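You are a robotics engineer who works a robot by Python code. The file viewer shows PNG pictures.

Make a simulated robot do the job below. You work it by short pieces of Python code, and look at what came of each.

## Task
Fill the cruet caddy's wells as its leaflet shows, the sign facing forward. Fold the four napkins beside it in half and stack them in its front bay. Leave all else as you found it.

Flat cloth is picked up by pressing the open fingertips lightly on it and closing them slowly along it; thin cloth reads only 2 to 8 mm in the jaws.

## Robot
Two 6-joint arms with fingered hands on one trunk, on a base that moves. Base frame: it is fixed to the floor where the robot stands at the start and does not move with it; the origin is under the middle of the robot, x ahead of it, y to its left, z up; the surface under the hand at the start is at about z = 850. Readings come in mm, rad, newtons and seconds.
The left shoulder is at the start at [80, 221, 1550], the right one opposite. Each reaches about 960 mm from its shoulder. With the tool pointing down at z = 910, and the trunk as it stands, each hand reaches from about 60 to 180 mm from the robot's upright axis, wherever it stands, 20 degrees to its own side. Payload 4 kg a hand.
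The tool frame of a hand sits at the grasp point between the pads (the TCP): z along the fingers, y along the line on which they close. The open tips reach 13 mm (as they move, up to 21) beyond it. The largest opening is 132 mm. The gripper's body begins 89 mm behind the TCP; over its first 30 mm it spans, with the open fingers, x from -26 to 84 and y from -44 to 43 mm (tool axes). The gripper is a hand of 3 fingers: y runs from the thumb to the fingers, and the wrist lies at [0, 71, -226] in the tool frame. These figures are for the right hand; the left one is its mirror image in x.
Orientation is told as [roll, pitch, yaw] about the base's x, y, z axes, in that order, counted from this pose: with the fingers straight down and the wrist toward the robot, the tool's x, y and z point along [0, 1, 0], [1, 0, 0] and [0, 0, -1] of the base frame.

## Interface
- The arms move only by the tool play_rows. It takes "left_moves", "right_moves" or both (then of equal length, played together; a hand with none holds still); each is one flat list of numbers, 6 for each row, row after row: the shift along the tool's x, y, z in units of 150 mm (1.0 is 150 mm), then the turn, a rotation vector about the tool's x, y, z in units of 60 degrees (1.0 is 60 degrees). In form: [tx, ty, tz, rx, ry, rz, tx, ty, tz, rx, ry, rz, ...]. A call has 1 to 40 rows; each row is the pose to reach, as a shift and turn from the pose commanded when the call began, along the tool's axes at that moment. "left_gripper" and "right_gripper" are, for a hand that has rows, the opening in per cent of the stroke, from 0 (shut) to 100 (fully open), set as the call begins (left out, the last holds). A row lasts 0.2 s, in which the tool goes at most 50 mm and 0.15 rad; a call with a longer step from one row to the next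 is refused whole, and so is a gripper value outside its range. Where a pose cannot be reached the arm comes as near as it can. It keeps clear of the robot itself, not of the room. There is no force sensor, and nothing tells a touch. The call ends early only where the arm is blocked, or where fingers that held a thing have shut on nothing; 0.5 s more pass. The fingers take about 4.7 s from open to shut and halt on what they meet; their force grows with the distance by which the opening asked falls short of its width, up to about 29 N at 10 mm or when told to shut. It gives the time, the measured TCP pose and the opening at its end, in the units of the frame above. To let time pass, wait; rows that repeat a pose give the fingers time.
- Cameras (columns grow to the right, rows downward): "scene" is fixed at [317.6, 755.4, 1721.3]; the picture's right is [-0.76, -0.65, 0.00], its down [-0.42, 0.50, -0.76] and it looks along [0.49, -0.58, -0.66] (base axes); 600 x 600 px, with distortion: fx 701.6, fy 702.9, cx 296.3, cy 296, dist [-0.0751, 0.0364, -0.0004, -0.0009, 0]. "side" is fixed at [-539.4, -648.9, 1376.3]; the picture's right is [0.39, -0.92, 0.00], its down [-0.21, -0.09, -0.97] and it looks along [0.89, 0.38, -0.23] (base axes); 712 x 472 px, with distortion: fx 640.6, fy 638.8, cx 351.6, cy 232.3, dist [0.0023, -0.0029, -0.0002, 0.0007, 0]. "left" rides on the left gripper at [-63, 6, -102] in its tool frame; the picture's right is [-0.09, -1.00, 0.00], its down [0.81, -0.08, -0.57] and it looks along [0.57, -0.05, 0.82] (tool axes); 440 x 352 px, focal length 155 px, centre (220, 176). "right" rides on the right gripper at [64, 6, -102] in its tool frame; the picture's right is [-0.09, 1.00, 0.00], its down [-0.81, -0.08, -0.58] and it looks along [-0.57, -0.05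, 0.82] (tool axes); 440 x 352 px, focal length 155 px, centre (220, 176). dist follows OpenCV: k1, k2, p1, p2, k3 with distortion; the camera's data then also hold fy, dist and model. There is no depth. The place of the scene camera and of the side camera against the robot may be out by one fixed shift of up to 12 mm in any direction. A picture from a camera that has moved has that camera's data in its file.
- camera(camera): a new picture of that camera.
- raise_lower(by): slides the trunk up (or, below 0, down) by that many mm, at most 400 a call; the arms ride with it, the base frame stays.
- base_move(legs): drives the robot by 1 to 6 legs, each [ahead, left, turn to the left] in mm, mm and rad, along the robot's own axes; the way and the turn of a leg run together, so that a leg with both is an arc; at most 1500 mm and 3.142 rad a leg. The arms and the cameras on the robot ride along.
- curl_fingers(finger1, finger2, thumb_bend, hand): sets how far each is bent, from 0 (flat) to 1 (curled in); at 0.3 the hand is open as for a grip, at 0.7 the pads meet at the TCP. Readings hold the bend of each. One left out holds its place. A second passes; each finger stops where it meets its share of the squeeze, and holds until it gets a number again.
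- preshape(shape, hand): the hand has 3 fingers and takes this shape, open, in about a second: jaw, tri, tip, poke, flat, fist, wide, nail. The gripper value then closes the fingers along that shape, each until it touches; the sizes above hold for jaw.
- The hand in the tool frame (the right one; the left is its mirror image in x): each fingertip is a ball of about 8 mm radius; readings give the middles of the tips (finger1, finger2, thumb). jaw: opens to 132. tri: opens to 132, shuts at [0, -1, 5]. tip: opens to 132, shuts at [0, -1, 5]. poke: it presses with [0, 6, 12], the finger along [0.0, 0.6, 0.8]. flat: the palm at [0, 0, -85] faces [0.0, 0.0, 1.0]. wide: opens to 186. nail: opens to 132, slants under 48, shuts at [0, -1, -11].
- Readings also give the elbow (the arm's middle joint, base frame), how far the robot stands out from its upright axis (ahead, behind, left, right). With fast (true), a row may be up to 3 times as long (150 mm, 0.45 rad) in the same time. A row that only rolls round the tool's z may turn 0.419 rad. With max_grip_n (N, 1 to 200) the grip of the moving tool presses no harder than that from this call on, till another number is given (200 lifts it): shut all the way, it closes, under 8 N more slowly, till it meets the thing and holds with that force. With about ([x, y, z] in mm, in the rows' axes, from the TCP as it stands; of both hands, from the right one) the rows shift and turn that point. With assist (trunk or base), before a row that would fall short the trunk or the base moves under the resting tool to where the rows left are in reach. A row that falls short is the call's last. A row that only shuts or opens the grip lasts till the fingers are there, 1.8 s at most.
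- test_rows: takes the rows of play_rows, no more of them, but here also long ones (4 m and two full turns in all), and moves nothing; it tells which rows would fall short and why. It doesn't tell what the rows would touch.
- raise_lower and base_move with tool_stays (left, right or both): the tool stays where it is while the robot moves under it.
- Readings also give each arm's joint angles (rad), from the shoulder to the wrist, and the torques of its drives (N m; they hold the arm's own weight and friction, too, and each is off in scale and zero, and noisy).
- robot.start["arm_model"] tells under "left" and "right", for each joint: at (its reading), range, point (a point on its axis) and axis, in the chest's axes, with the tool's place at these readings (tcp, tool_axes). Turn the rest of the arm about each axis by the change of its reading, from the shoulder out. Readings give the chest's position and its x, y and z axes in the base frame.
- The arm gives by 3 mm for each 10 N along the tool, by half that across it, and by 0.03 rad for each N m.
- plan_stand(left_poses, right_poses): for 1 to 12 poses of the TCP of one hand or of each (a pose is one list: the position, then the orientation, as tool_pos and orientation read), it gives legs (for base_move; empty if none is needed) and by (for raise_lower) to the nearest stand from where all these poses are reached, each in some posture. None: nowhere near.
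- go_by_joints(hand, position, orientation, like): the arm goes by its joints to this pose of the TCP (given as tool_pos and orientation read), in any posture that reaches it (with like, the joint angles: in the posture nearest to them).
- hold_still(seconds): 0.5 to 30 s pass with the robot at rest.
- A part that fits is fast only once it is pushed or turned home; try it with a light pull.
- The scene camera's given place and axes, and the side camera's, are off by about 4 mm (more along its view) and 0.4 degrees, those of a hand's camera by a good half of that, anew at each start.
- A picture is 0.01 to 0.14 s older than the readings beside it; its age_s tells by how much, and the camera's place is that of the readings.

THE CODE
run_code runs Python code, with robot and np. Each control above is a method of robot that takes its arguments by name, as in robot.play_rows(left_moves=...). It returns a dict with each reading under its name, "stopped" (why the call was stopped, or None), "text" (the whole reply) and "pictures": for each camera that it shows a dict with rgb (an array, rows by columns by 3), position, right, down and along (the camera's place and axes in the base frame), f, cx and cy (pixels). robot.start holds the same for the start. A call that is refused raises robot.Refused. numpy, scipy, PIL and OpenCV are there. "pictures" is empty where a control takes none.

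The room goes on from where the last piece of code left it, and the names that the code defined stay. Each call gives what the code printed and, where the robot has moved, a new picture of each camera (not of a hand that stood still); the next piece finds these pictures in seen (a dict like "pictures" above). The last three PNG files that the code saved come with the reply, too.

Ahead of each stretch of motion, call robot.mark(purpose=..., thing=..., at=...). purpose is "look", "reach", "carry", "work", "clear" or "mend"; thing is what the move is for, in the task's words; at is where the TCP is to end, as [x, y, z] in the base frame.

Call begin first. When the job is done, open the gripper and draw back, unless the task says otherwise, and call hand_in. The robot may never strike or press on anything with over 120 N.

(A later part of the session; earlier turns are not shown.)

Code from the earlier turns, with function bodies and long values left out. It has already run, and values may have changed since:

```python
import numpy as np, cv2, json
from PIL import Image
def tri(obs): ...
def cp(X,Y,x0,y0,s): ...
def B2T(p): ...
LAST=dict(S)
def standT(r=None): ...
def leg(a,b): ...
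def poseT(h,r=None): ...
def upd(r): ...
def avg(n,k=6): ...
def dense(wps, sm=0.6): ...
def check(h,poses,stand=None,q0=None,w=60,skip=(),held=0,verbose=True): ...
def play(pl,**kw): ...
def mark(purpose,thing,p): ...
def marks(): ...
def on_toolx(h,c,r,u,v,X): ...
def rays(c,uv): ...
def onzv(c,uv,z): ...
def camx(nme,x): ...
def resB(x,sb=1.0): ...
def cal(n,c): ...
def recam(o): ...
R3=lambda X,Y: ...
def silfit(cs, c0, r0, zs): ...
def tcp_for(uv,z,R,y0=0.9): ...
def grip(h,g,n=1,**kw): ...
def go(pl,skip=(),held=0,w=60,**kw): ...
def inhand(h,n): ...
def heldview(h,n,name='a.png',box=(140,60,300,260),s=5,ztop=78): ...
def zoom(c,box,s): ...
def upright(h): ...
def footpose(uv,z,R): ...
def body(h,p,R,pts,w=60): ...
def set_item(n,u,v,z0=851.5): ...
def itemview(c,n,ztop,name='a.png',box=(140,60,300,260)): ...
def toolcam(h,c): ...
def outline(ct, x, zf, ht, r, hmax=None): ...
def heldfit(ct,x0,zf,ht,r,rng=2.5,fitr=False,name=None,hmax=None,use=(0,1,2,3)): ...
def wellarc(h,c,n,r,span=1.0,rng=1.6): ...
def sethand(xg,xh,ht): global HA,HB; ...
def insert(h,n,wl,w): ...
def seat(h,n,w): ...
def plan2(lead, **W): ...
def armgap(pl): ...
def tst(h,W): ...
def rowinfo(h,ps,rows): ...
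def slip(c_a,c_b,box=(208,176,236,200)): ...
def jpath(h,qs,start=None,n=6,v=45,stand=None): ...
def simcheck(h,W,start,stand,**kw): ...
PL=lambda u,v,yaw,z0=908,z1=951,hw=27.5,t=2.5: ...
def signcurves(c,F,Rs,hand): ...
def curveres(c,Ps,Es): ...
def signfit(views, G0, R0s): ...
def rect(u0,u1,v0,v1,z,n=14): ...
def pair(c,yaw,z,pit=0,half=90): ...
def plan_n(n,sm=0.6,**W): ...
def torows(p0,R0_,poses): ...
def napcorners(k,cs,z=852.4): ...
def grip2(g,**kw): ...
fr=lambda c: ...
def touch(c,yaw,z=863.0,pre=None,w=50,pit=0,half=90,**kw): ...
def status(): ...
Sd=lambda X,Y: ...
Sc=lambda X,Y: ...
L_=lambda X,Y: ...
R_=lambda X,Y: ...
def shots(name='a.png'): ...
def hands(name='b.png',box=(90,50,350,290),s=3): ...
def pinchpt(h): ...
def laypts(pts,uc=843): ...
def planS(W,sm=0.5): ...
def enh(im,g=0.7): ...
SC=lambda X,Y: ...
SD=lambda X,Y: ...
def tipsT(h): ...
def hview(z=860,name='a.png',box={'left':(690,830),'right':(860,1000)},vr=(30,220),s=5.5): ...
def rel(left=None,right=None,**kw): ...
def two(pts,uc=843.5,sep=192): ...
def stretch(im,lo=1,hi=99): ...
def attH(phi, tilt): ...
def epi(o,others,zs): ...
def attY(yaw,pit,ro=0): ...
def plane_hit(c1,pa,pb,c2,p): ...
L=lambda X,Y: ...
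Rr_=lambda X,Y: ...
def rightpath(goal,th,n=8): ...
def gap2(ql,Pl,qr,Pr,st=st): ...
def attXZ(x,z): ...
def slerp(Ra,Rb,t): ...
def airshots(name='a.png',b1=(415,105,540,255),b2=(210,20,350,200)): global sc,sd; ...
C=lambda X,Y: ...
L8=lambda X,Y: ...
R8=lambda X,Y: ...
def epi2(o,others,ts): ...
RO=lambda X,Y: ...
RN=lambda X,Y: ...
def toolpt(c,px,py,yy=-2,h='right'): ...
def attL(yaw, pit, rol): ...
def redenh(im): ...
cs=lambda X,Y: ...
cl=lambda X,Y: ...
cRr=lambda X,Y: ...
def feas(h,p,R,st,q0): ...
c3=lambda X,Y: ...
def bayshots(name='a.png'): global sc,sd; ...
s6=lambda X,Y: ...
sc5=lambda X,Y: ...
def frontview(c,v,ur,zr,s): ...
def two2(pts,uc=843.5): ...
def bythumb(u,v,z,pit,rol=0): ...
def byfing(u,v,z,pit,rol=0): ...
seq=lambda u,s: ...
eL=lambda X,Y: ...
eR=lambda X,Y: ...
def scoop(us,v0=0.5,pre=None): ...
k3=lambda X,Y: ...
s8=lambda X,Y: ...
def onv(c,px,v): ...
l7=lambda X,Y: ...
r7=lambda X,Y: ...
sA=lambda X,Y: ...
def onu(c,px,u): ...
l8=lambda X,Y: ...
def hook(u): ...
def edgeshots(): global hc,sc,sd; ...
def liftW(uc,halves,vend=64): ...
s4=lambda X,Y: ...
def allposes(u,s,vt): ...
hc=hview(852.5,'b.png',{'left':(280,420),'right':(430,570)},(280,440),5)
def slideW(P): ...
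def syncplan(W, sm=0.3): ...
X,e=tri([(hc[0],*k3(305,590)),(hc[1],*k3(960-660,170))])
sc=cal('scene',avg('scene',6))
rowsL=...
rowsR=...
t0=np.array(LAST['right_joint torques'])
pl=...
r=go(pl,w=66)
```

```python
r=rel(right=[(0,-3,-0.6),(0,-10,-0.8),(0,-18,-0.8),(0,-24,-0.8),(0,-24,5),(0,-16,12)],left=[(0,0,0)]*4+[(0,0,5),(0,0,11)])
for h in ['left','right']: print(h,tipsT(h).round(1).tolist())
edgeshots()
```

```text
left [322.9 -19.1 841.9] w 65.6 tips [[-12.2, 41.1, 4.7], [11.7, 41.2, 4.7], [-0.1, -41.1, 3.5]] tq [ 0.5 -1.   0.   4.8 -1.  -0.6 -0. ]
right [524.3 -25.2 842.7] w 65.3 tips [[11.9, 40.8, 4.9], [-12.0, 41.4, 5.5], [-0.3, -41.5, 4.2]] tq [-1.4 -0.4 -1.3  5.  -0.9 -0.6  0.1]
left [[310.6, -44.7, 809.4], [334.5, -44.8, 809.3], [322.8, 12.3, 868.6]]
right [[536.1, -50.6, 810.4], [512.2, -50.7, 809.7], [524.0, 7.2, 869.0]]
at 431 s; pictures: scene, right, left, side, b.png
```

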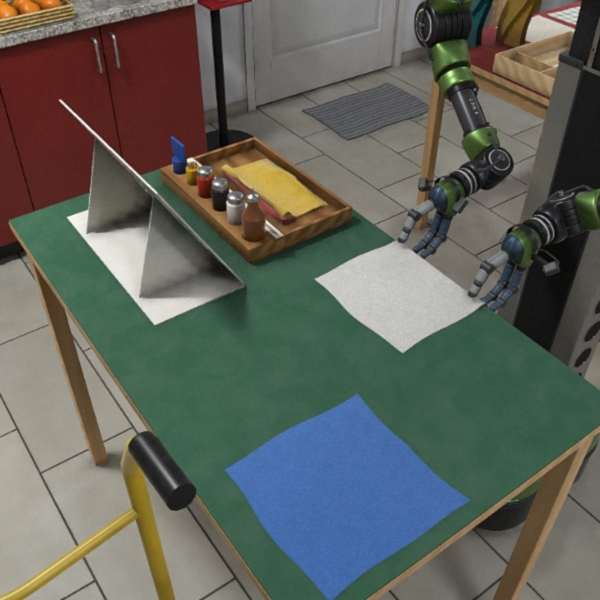

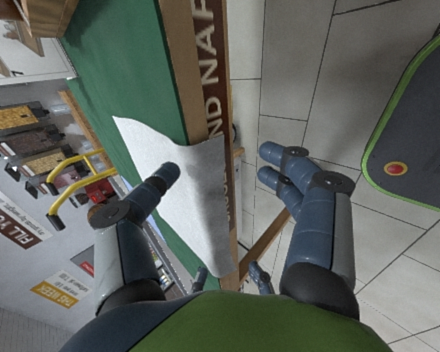

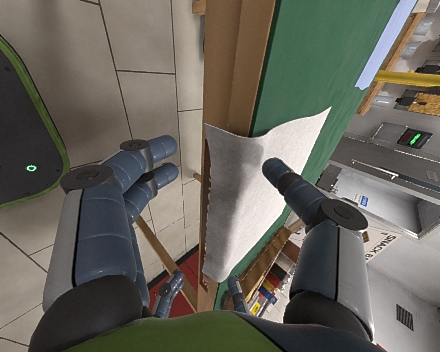

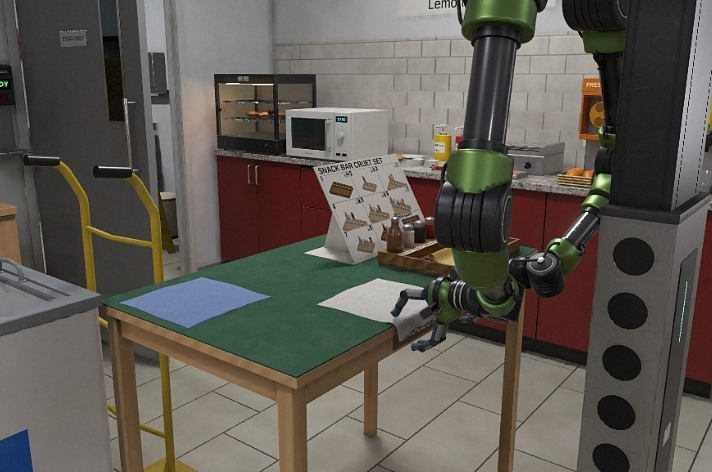

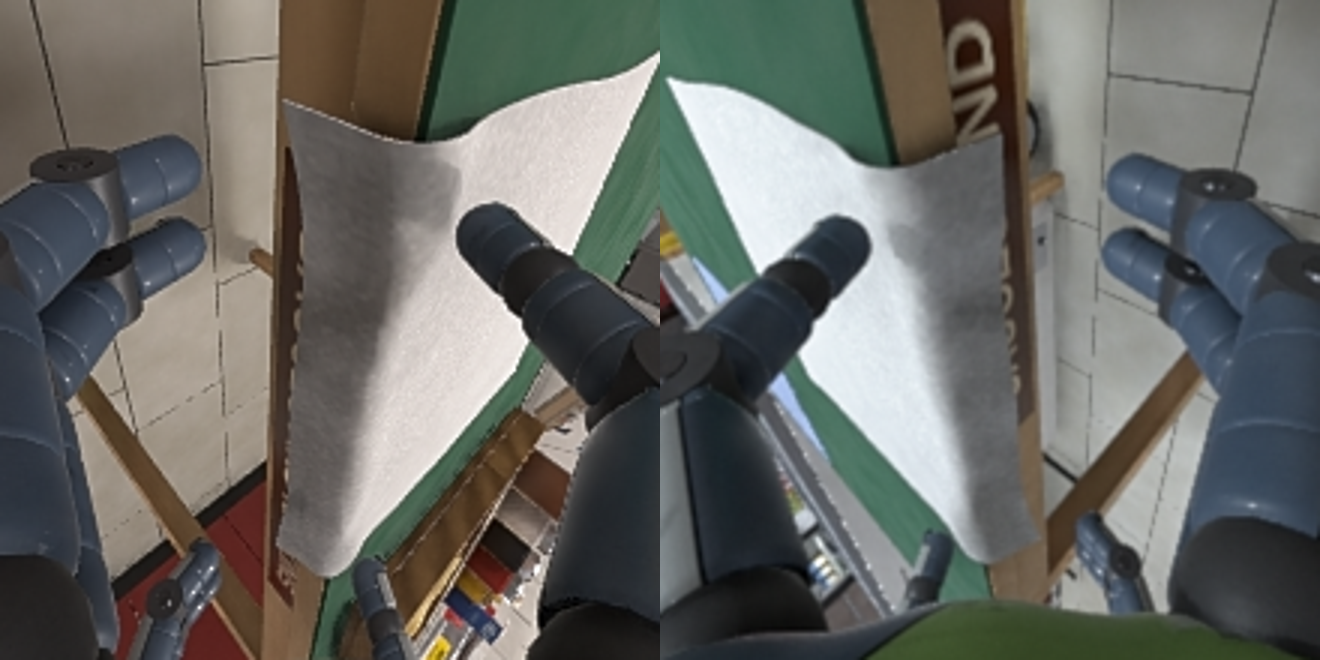

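```python
X,e=tri([(hc[0],*k3(283,99)),(hc[1],*k3(1037-660,541))]); print('left corner',B2T(X).round(1),e)
X,e=tri([(hc[0],*k3(276,545)),(hc[1],*k3(1002-660,133))]); print('right corner',B2T(X).round(1),e)
print('edge',onv(hc[0],k3(415,140),2).round(1),onv(hc[1],k3(896-660,167),2).round(1))
for p in [(292,150),(298,200),(303,260)]: print(onv(hc[0],k3(*p),-11).round(1))
for p in [(1000,180),(1002,230),(1003,280)]: print(onv(hc[1],k3(p[0]-660,p[1]),-13).round(1))
```

```text
left corner [296.1 -17.2 821.1] [1.4, 1.4]
right corner [545.9 -11.9 819.6] [0.0, 0.0]
edge [301.7   2.  847.2] [542.9   2.  848.6]
[312.3 -11.  816.3]
[326.5 -11.  820. ]
[346.1 -11.  823.9]
[532.5 -13.  823.1]
[515.1 -13.  824.2]
[495.5 -13.  825.9]
at 431 s; pictures: none, as the robot has not moved
```

```python
W={h:hook(u) for h,u in (('left',323),('right',520.5))}
pl=planS(W,0.25)
mark('reach','white napkin: front corners',W['left'][-1][0])
r=go(pl,w=66); print(r['stopped'])
for h in ['left','right']: print(h,tipsT(h).round(1).tolist())
edgeshots()
```

```text
left {'err': 0.05, 'margin': 0.56, 'leaf': 382.02, 'items': 385.22, 'jump': 0.11} vinegar q [-1.13 -0.53  0.    1.67 -1.69 -1.15 -1.13] elbow [  55. -319. 1177.]
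right {'err': 0.04, 'margin': 0.57, 'leaf': 274.98, 'items': 229.05, 'jump': 0.11} vinegar q [-1.09 -0.54  0.    1.67 -1.72 -1.09 -1.12] elbow [ 779. -336. 1178.]
left 13 rows; at [323.2  15.4 893.5] err [ 0.2 -0.4 -0.5] rot [-0.11  0.   -0.13] w 65.6
right 13 rows; at [520.4  16.  894.1] err [-0.1  0.1  0.1] rot [ 0.41 -0.2  -0.11] w 65.6
None
left [[310.9, -9.8, 860.7], [334.8, -9.9, 860.6], [323.2, 46.6, 920.6]]
right [[532.4, -8.7, 861.2], [508.5, -8.6, 860.3], [520.1, 47.6, 921.3]]
at 434 s; pictures: scene, right, left, side, b.png
```

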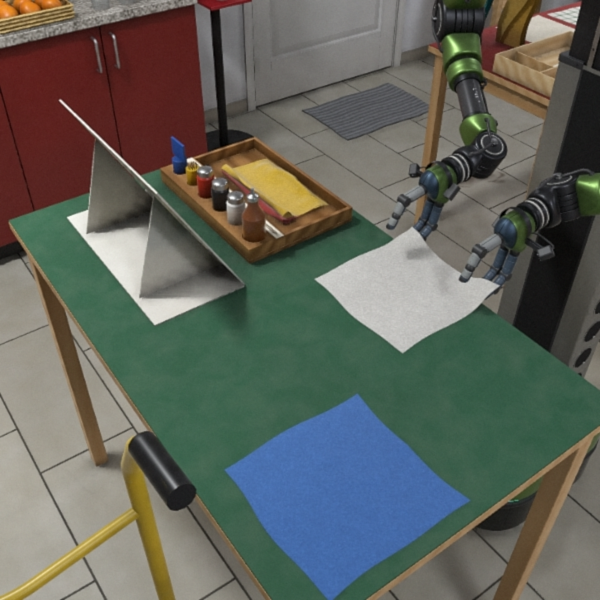

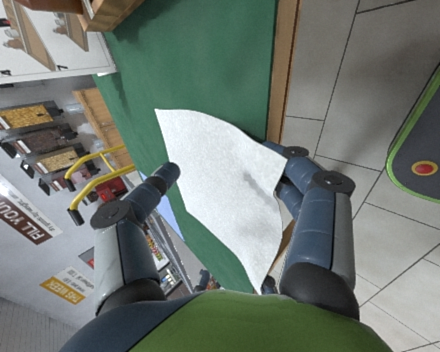

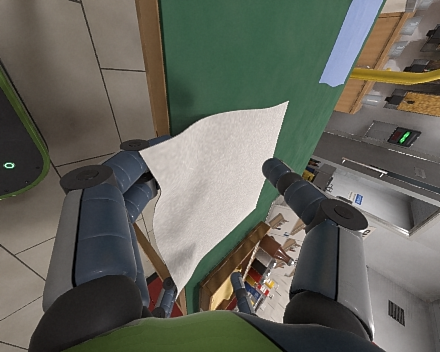

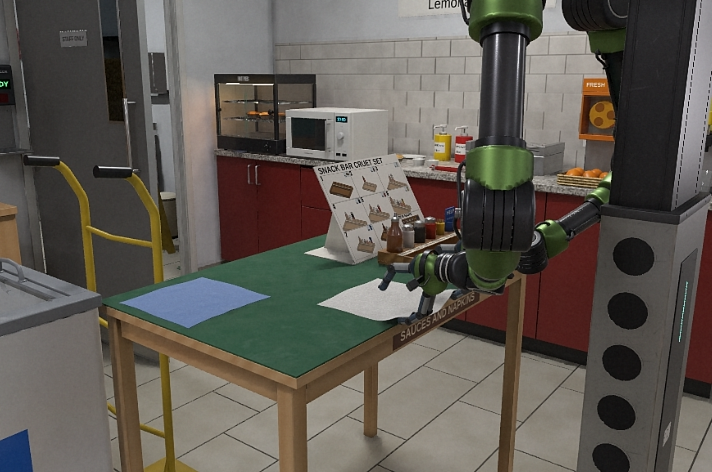

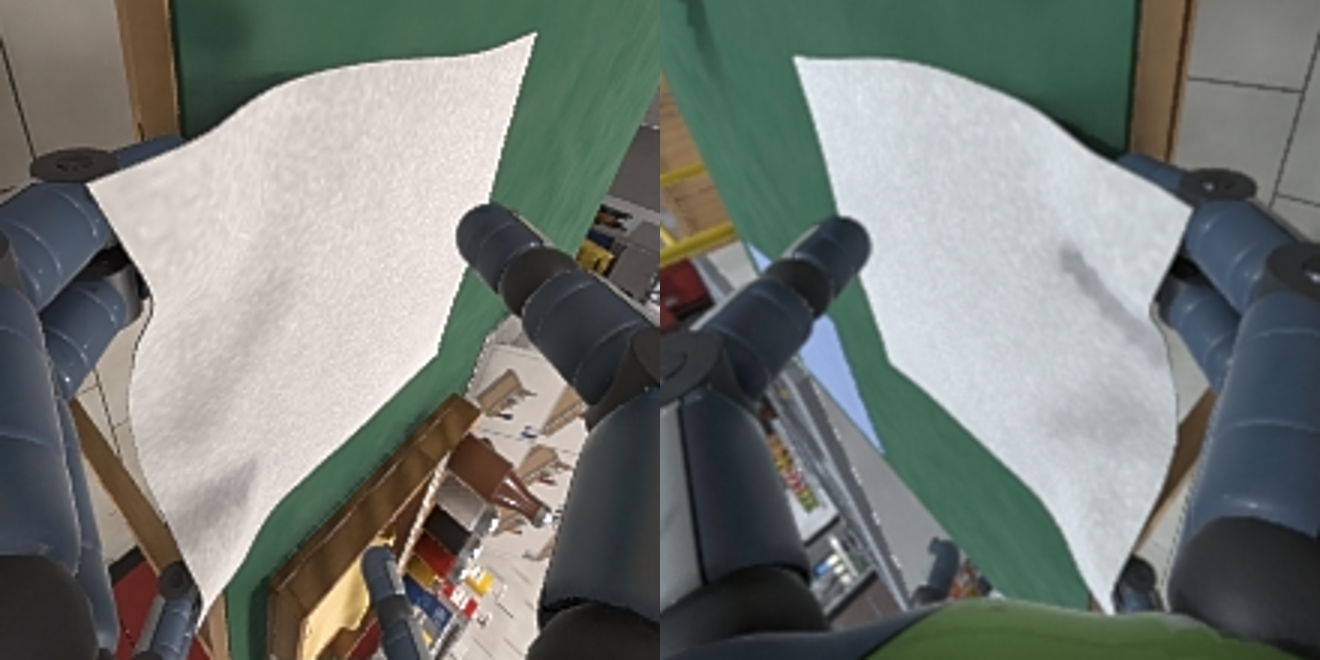

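```python
mark('reach','white napkin: front corners',poseT('left')[0])
ds=[(0,-1.0*i,-0.4*i) for i in range(1,13)]
r=rel(left=ds,right=ds,left_gripper=0,right_gripper=0,max_grip_n=20); print(r['stopped'])
hc0=[seen_ for seen_ in (r['pictures'].get('left'),r['pictures'].get('right'))]
ok=r['stopped'] is None and r['left_width']<3 and r['right_width']<3
if ok:
    W=liftW(422,(100,101.8,102.6),60)
    mark('carry','white napkin',W['left'][-1][0])
    r=go(planS(W),w=5)
    print(r['stopped'],r['left_fingertips'],r['right_fingertips'],r['left_joint torques'],r['right_joint torques'])
hc=hands('b.png',(90,60,350,320),3)
sd=cal('side',avg('side',3)); sc=cal('scene',avg('scene',3))
```

```text
left [323.2   3.3 889.3] w 0.0 tips [[-11.8, 5.3, 6.1], [12.1, 5.3, 5.9], [0.0, -6.5, 4.8]] tq [ 0.8 -1.6  0.   5.7 -0.9 -0.4 -0.1]
right [520.2   3.6 889.2] w 0.0 tips [[12.0, 5.8, 6.9], [-12.2, 5.0, 6.3], [-0.8, -6.6, 6.0]] tq [-0.3 -0.2 -1.4  5.8 -0.8 -0.5  0. ]
None
left {'err': 0.04, 'margin': 0.11, 'leaf': 415.92, 'items': 391.41, 'jump': 0.28} vinegar q [-0.61 -0.03  0.    2.36 -0.57 -1.79 -2.89] elbow [ 213. -231. 1144.]
right {'err': 0.05, 'margin': 0.09, 'leaf': 317.81, 'items': 236.75, 'jump': 0.3} vinegar q [-0.61 -0.03  0.    2.36 -0.55 -1.78 -2.91] elbow [ 623. -237. 1144.]
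left 13 rows; at [ 319.7   61.  1135.2] err [0.3 1.  0.2] rot [-0.29 -0.42 -0.01] w 0.0
right 13 rows; at [ 524.1   61.2 1135.3] err [-0.5  1.2  0.3] rot [-0.29  0.19  0.16] w 0.0
None [[-12.0, 3.0, 4.2], [12.3, 3.5, 6.0], [0.4, -4.3, 4.6]] [[11.9, 4.4, 4.8], [-12.4, 4.0, 5.7], [-0.2, -4.0, 4.7]] [2.11, 7.93, -0.06, 5.49, -1.11, 0.14, -0.49] [1.04, 8.95, -1.14, 5.74, -0.98, 0.07, -0.42]
at 441 s; pictures: scene, right, left, side, b.png
```

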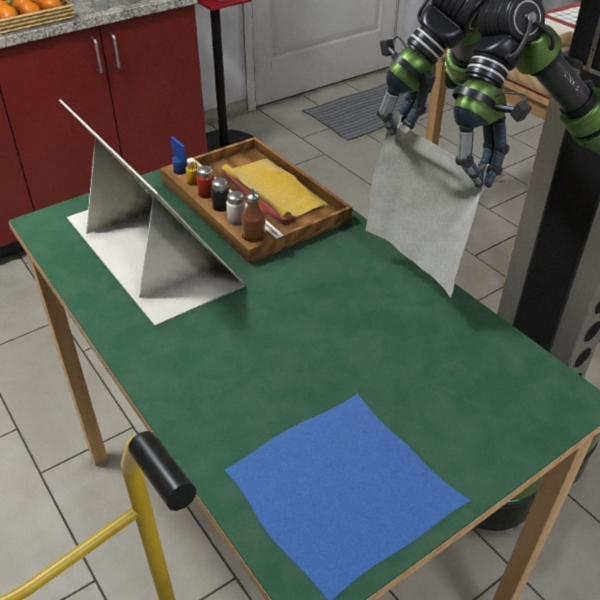

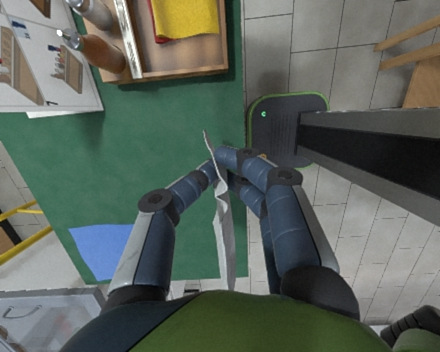

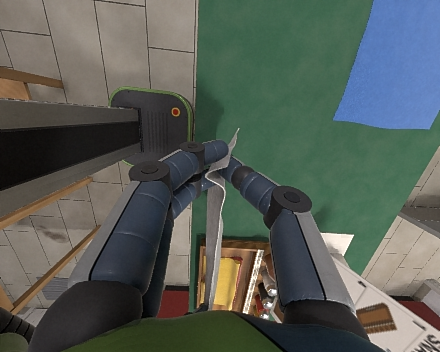

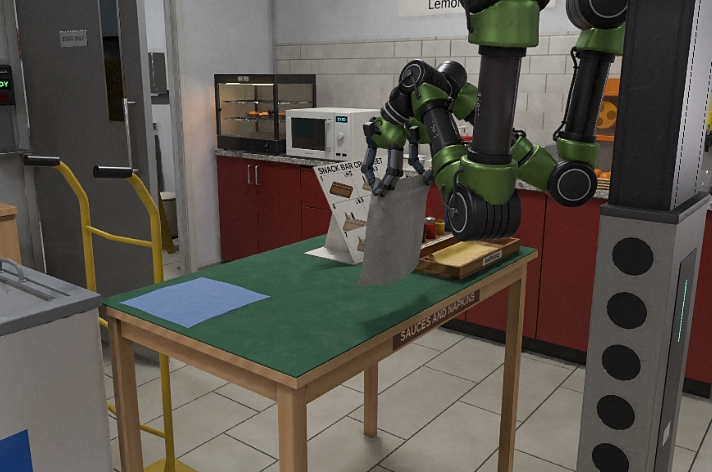

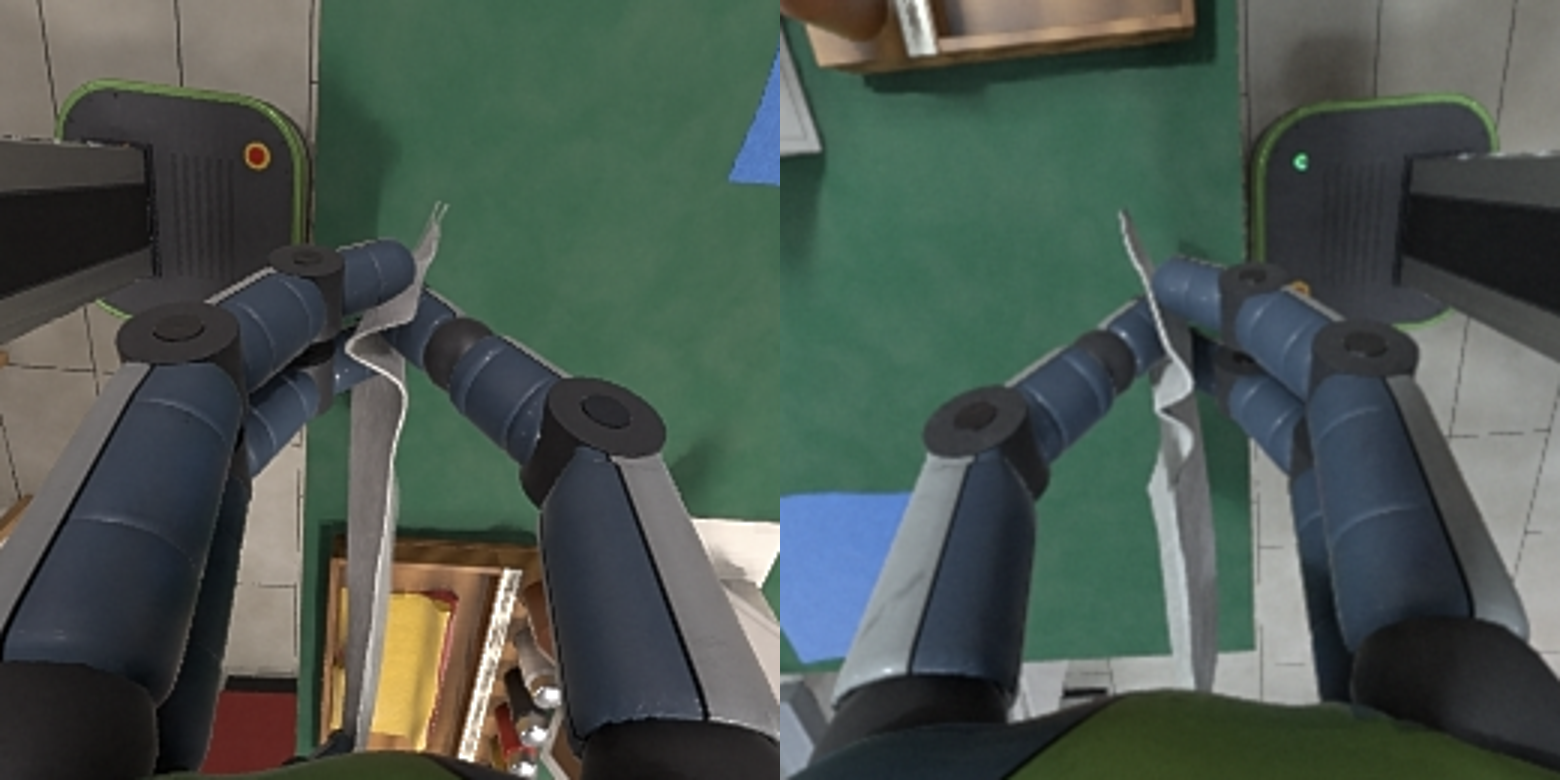

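```python
mark('carry','white napkin',(738,60,1135))
r=upd(robot.base_move(legs=[leg(standT()[:3],(837,-346,89.5))]))
print(r['stopped'],standT(),poseT('left')[0],poseT('right')[0],r['left_width'],r['right_width'])
airshots('a.png',(405,125,540,275),(210,20,360,200)); hc=hands('b.png')
```

```text
None (np.float64(843.0370201249306), np.float64(-350.40859392839826), np.float64(89.32287960311169), 1519.5) [ 740.68   54.04 1134.9 ] [ 945.26   55.39 1136.1 ] 0.0 0.0
at 445 s; pictures: scene, right, left, side, a.png, b.png
```

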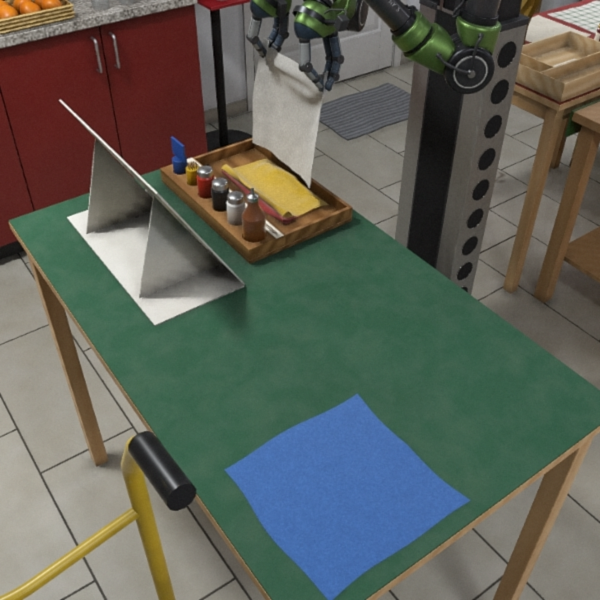

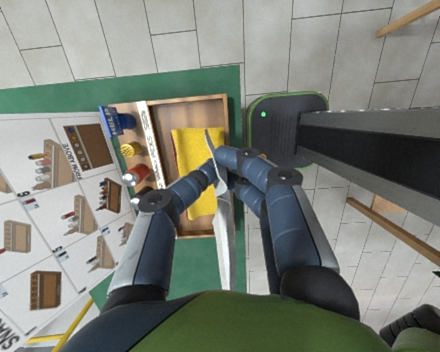

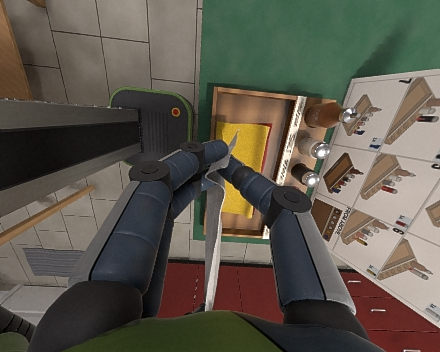

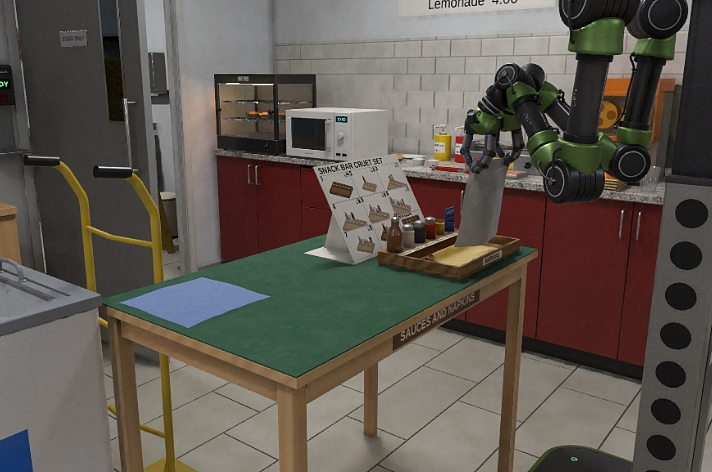

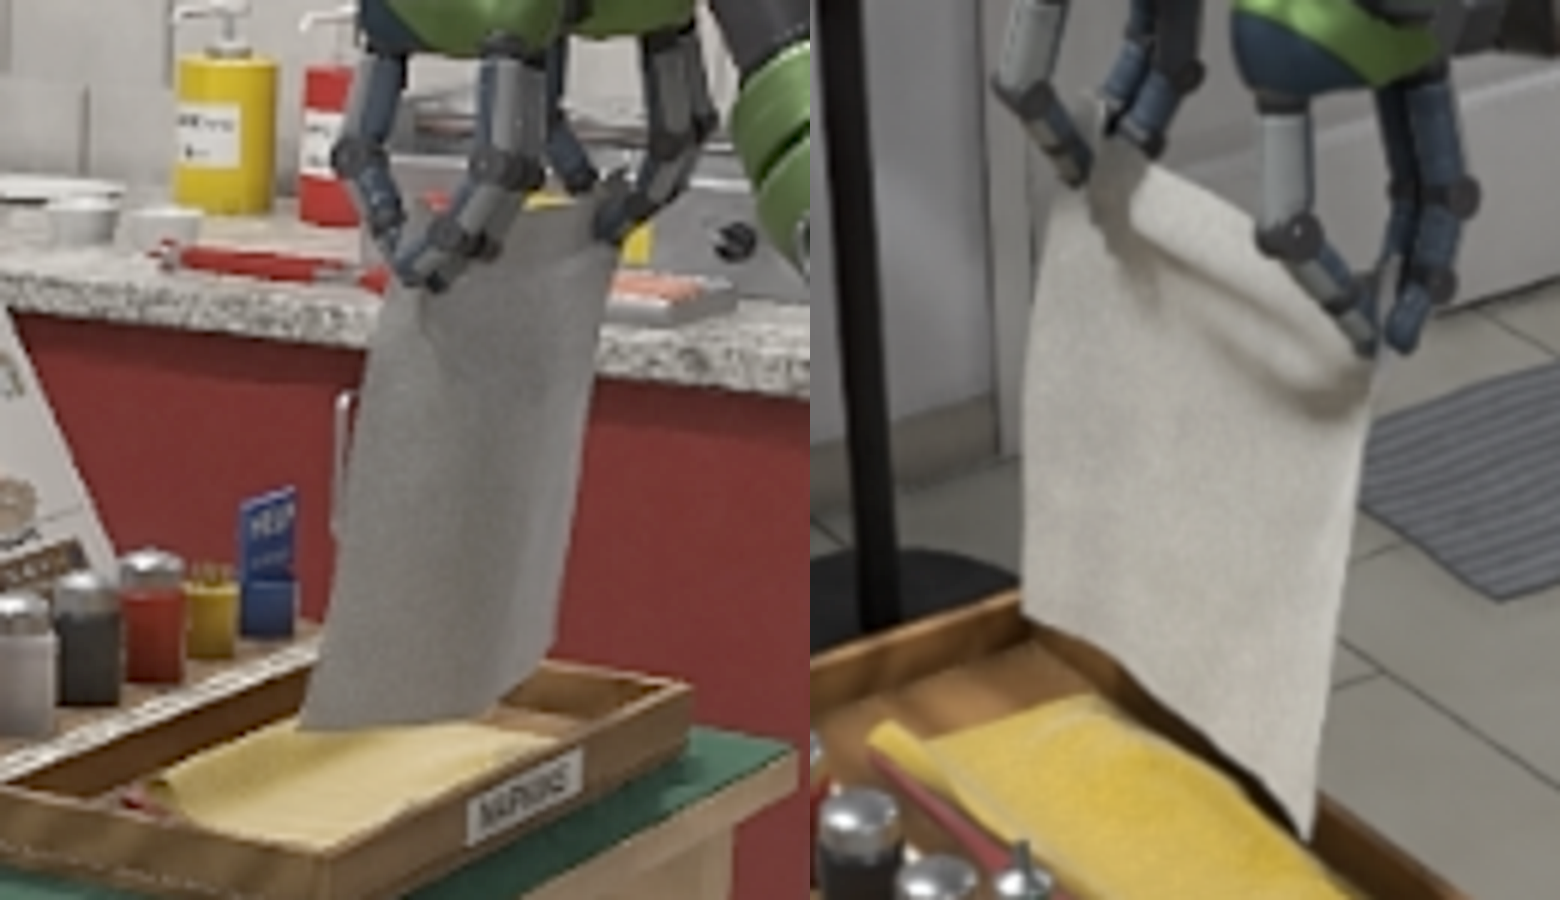

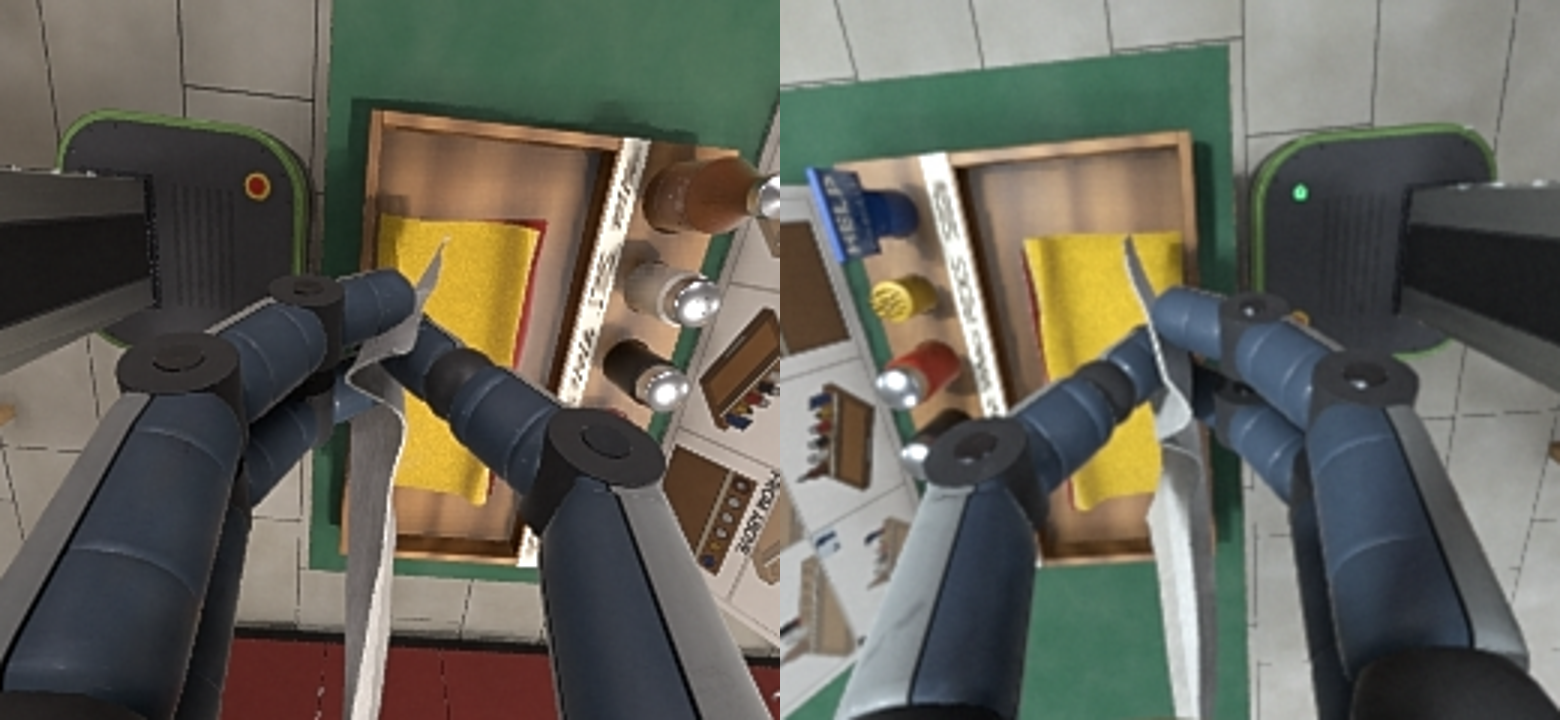

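```python
import inspect
print(standT(), poseT('left'), poseT('right'))
```

```text
(np.float64(843.0370201249306), np.float64(-350.40859392839826), np.float64(89.32287960311169), 1519.5) (array([ 740.68,   54.04, 1134.9 ]), array([[ 0.97,  0.  , -0.23],
       [ 0.  , -1.  , -0.01],
       [-0.23,  0.01, -0.97]])) (array([ 945.26,   55.39, 1136.1 ]), array([[ 0.97,  0.01,  0.24],
       [ 0.01, -1.  , -0.  ],
       [ 0.24,  0.  , -0.97]]))
at 445 s; pictures: none, as the robot has not moved
```

```python
airshots('a.png',(405,125,540,285),(210,20,350,212))
for a,b in [((298,728),(1310,845)),((555,640),(1025,612))]:
    P,r=tri([(sd,*cp(a[0],a[1],405,125,6)),(sc,*cp(b[0]-810,b[1],210,20,5))]); print(P.round(1),B2T(P).round(1),r)
```

```text
[1112.1 -239.7  918.6] [726.3  94.6 918.6] [2.0, 2.0]
[1342.6 -311.5  916.2] [967.5  82.4 916.2] [0.6, 0.6]
at 445 s; pictures: a.png
```

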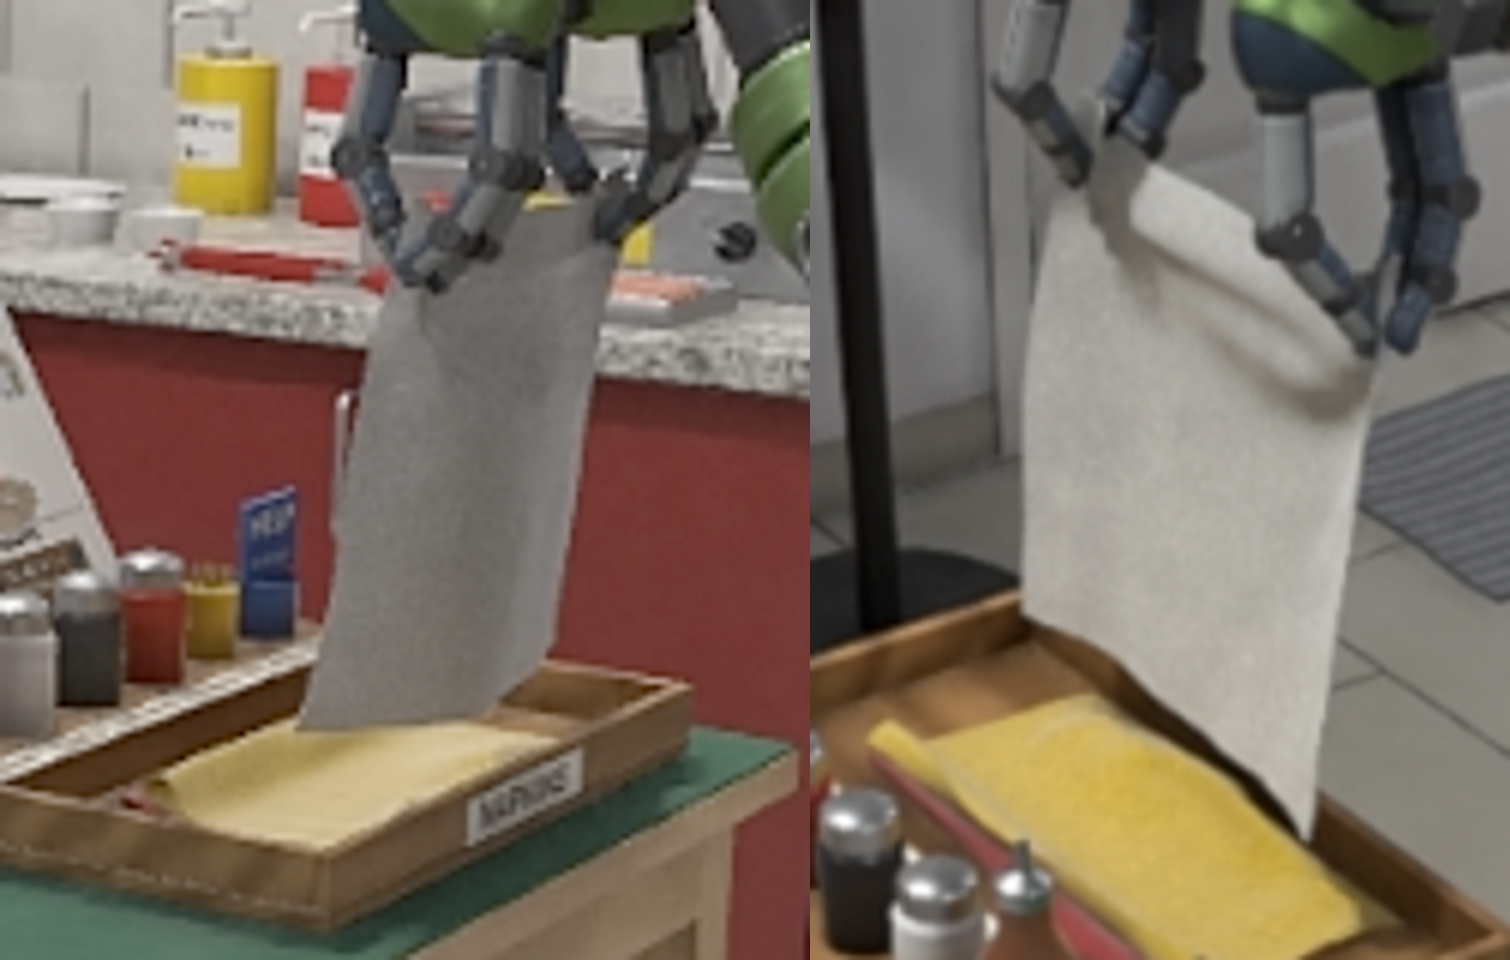

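```python
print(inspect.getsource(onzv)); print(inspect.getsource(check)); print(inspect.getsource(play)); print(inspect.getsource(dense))
for z in (910,916):
    print(z,'scene',[B2T(onzv(sc,*cp(X-810,Y,210,20,5),z)).round(0).tolist() for X,Y in [(1310,845),(1275,795),(1245,755),(1170,700),(1120,665),(1080,632),(1025,612)]])
    print(z,'side',[B2T(onzv(sd,*cp(X,Y,405,125,6),z)).round(0).tolist() for X,Y in [(298,728),(400,722),(470,716),(500,700),(555,640)]])
```

```text
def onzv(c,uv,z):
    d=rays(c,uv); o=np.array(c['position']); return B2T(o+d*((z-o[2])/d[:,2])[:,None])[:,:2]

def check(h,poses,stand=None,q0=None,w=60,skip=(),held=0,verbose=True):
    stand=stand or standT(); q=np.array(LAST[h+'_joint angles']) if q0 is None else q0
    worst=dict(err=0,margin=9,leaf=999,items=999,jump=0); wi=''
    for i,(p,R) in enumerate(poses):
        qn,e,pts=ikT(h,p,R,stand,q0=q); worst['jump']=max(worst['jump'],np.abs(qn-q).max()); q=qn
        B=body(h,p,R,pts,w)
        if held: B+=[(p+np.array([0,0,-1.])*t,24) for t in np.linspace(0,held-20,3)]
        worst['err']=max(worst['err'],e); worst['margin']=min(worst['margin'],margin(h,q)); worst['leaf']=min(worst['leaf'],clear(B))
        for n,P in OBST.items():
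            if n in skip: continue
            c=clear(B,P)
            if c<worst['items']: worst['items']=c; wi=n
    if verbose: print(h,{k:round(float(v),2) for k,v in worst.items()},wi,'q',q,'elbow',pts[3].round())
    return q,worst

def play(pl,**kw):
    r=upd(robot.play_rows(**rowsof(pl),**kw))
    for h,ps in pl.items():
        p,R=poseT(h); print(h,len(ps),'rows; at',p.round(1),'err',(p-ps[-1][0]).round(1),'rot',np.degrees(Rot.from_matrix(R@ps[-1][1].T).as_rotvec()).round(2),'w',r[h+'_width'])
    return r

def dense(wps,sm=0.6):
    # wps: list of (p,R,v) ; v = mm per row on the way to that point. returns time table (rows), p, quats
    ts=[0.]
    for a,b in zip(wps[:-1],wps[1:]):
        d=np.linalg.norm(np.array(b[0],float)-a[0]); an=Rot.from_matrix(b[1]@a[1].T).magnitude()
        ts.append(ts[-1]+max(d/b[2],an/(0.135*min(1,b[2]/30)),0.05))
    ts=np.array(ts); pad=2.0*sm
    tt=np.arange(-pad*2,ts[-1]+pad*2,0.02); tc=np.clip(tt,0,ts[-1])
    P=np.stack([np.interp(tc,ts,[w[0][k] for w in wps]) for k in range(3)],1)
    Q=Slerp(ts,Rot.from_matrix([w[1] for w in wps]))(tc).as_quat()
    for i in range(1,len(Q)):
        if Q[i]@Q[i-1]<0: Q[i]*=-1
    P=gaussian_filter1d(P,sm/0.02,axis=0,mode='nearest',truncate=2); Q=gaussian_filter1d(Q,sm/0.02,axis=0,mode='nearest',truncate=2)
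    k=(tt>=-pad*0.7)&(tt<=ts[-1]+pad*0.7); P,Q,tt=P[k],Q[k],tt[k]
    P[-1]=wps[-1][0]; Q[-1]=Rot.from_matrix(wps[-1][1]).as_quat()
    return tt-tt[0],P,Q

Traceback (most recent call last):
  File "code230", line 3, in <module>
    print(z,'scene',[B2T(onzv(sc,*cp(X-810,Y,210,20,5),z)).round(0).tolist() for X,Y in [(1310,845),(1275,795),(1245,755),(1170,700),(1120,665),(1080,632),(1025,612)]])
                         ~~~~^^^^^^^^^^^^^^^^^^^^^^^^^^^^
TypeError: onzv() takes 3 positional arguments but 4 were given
at 445 s; pictures: none, as the robot has not moved
```

```python
for z in (910,916):
    print(z,'scene',onzv(sc,np.array([cp(X-810,Y,210,20,5) for X,Y in [(1310,845),(1275,795),(1245,755),(1170,700),(1120,665),(1080,632),(1025,612)]]),z).round(0).tolist())
    print(z,'side',onzv(sd,np.array([cp(X,Y,405,125,6) for X,Y in [(298,728),(400,722),(470,716),(500,700),(555,640)]]),z).round(0).tolist())
hview(880,'b.png',{'left':(690,850),'right':(850,1010)},(30,220),4.8)
```

```text
910 scene [[734.0, 89.0], [776.0, 77.0], [810.0, 68.0], [869.0, 68.0], [909.0, 69.0], [945.0, 67.0], [976.0, 77.0]]
910 side [[761.0, 112.0], [800.0, 80.0], [830.0, 60.0], [866.0, 62.0], [993.0, 94.0]]
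916 scene [[727.0, 94.0], [768.0, 83.0], [802.0, 74.0], [861.0, 74.0], [900.0, 75.0], [936.0, 72.0], [967.0, 83.0]]
916 side [[741.0, 102.0], [780.0, 70.0], [809.0, 50.0], [844.0, 52.0], [970.0, 83.0]]
left [[728.0, 51.0, 1133.6], [751.2, 50.5, 1126.2], [740.0, 58.3, 1130.3]]
right [[958.0, 51.1, 1134.3], [934.6, 51.3, 1127.6], [946.2, 59.4, 1131.5]]
at 445 s; pictures: b.png
```

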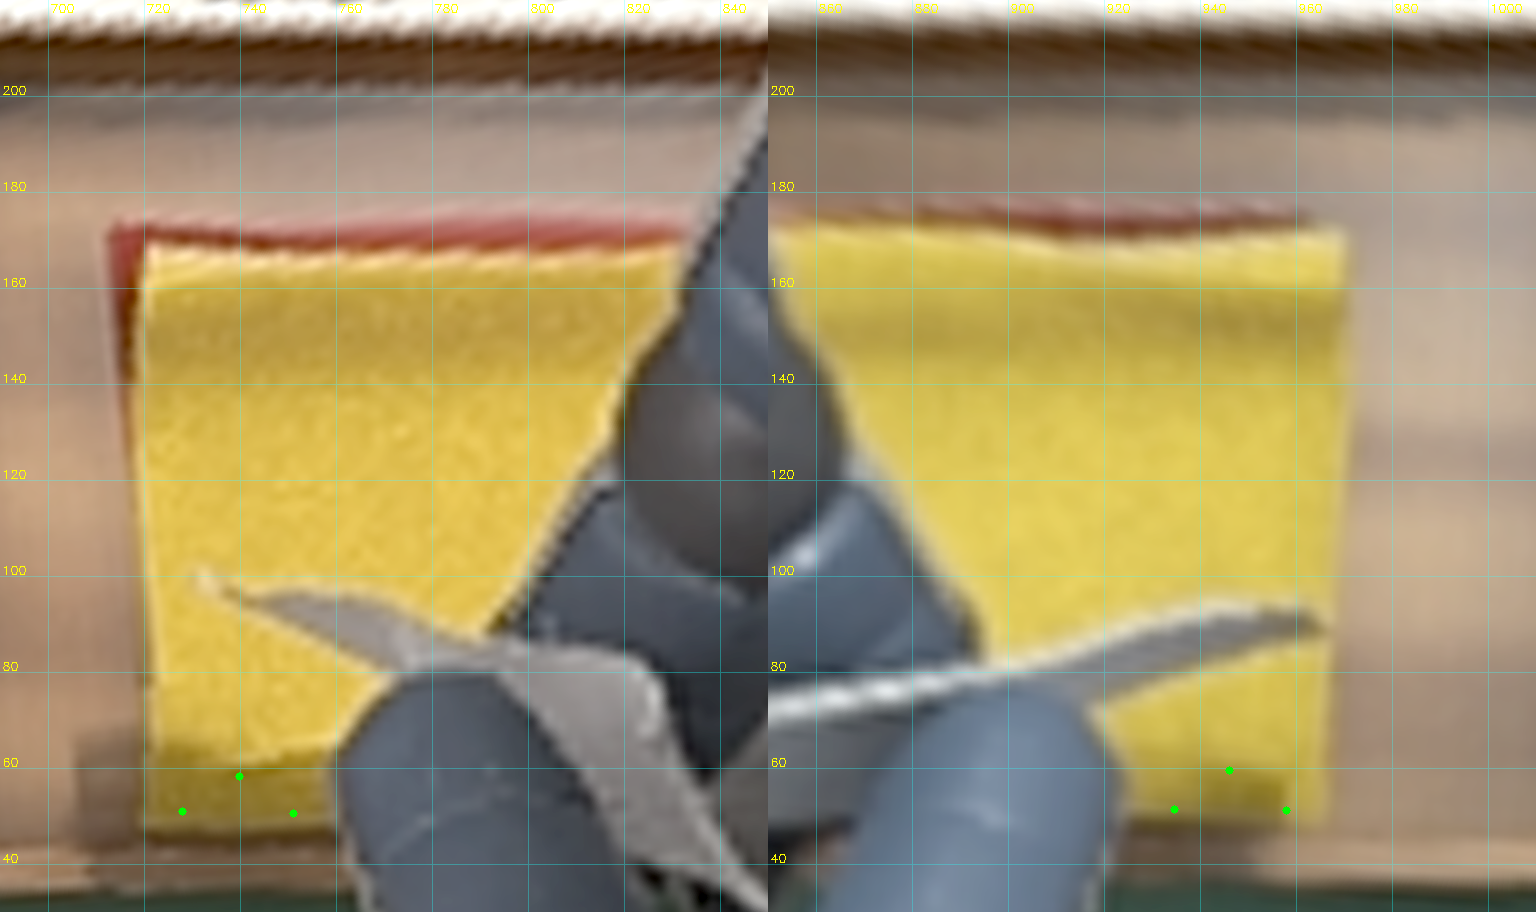

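```python
H=102; UC=840.5
W=two2([(54,1118,0,14,H,14),(56,1100,-4,14,H,12),(76,1086,-8,14,H,16),(104,1060,-10,14,H,20),(140,1027,-8,14,H,20),(171,998,-3,14,H,18)],UC)
mark('work','white napkin',W['right'][-1][0])
r=go(planS(W),w=5)
bayshots(); hview(884,'b.png',{'left':(690,850),'right':(850,1010)},(30,220),4.8)
```

```text
left {'err': 0.0, 'margin': 0.11, 'leaf': 184.51, 'items': 65.28, 'jump': 0.07} vinegar q [-0.41  0.1   0.    1.78 -0.45 -1.36 -2.82] elbow [ 655. -195. 1151.]
right {'err': 0.0, 'margin': 0.1, 'leaf': 184.48, 'items': 73.5, 'jump': 0.07} sign q [-0.45  0.12  0.    1.75 -0.45 -1.36 -2.81] elbow [1030. -194. 1153.]
left 13 rows; at [741.7 171.3 999. ] err [3.2 0.3 1. ] rot [ 0.22 -0.04  0.06] w 0.0
right 13 rows; at [944.7 171.2 998. ] err [2.2 0.2 0. ] rot [-0.29  0.21 -0.21] w 0.0
left [[729.1, 168.0, 998.0], [752.2, 167.5, 990.4], [740.9, 175.3, 994.2]]
right [[957.3, 166.5, 996.4], [933.9, 166.9, 989.7], [945.7, 174.9, 993.2]]
at 448 s; pictures: scene, right, left, side, a.png, b.png
```

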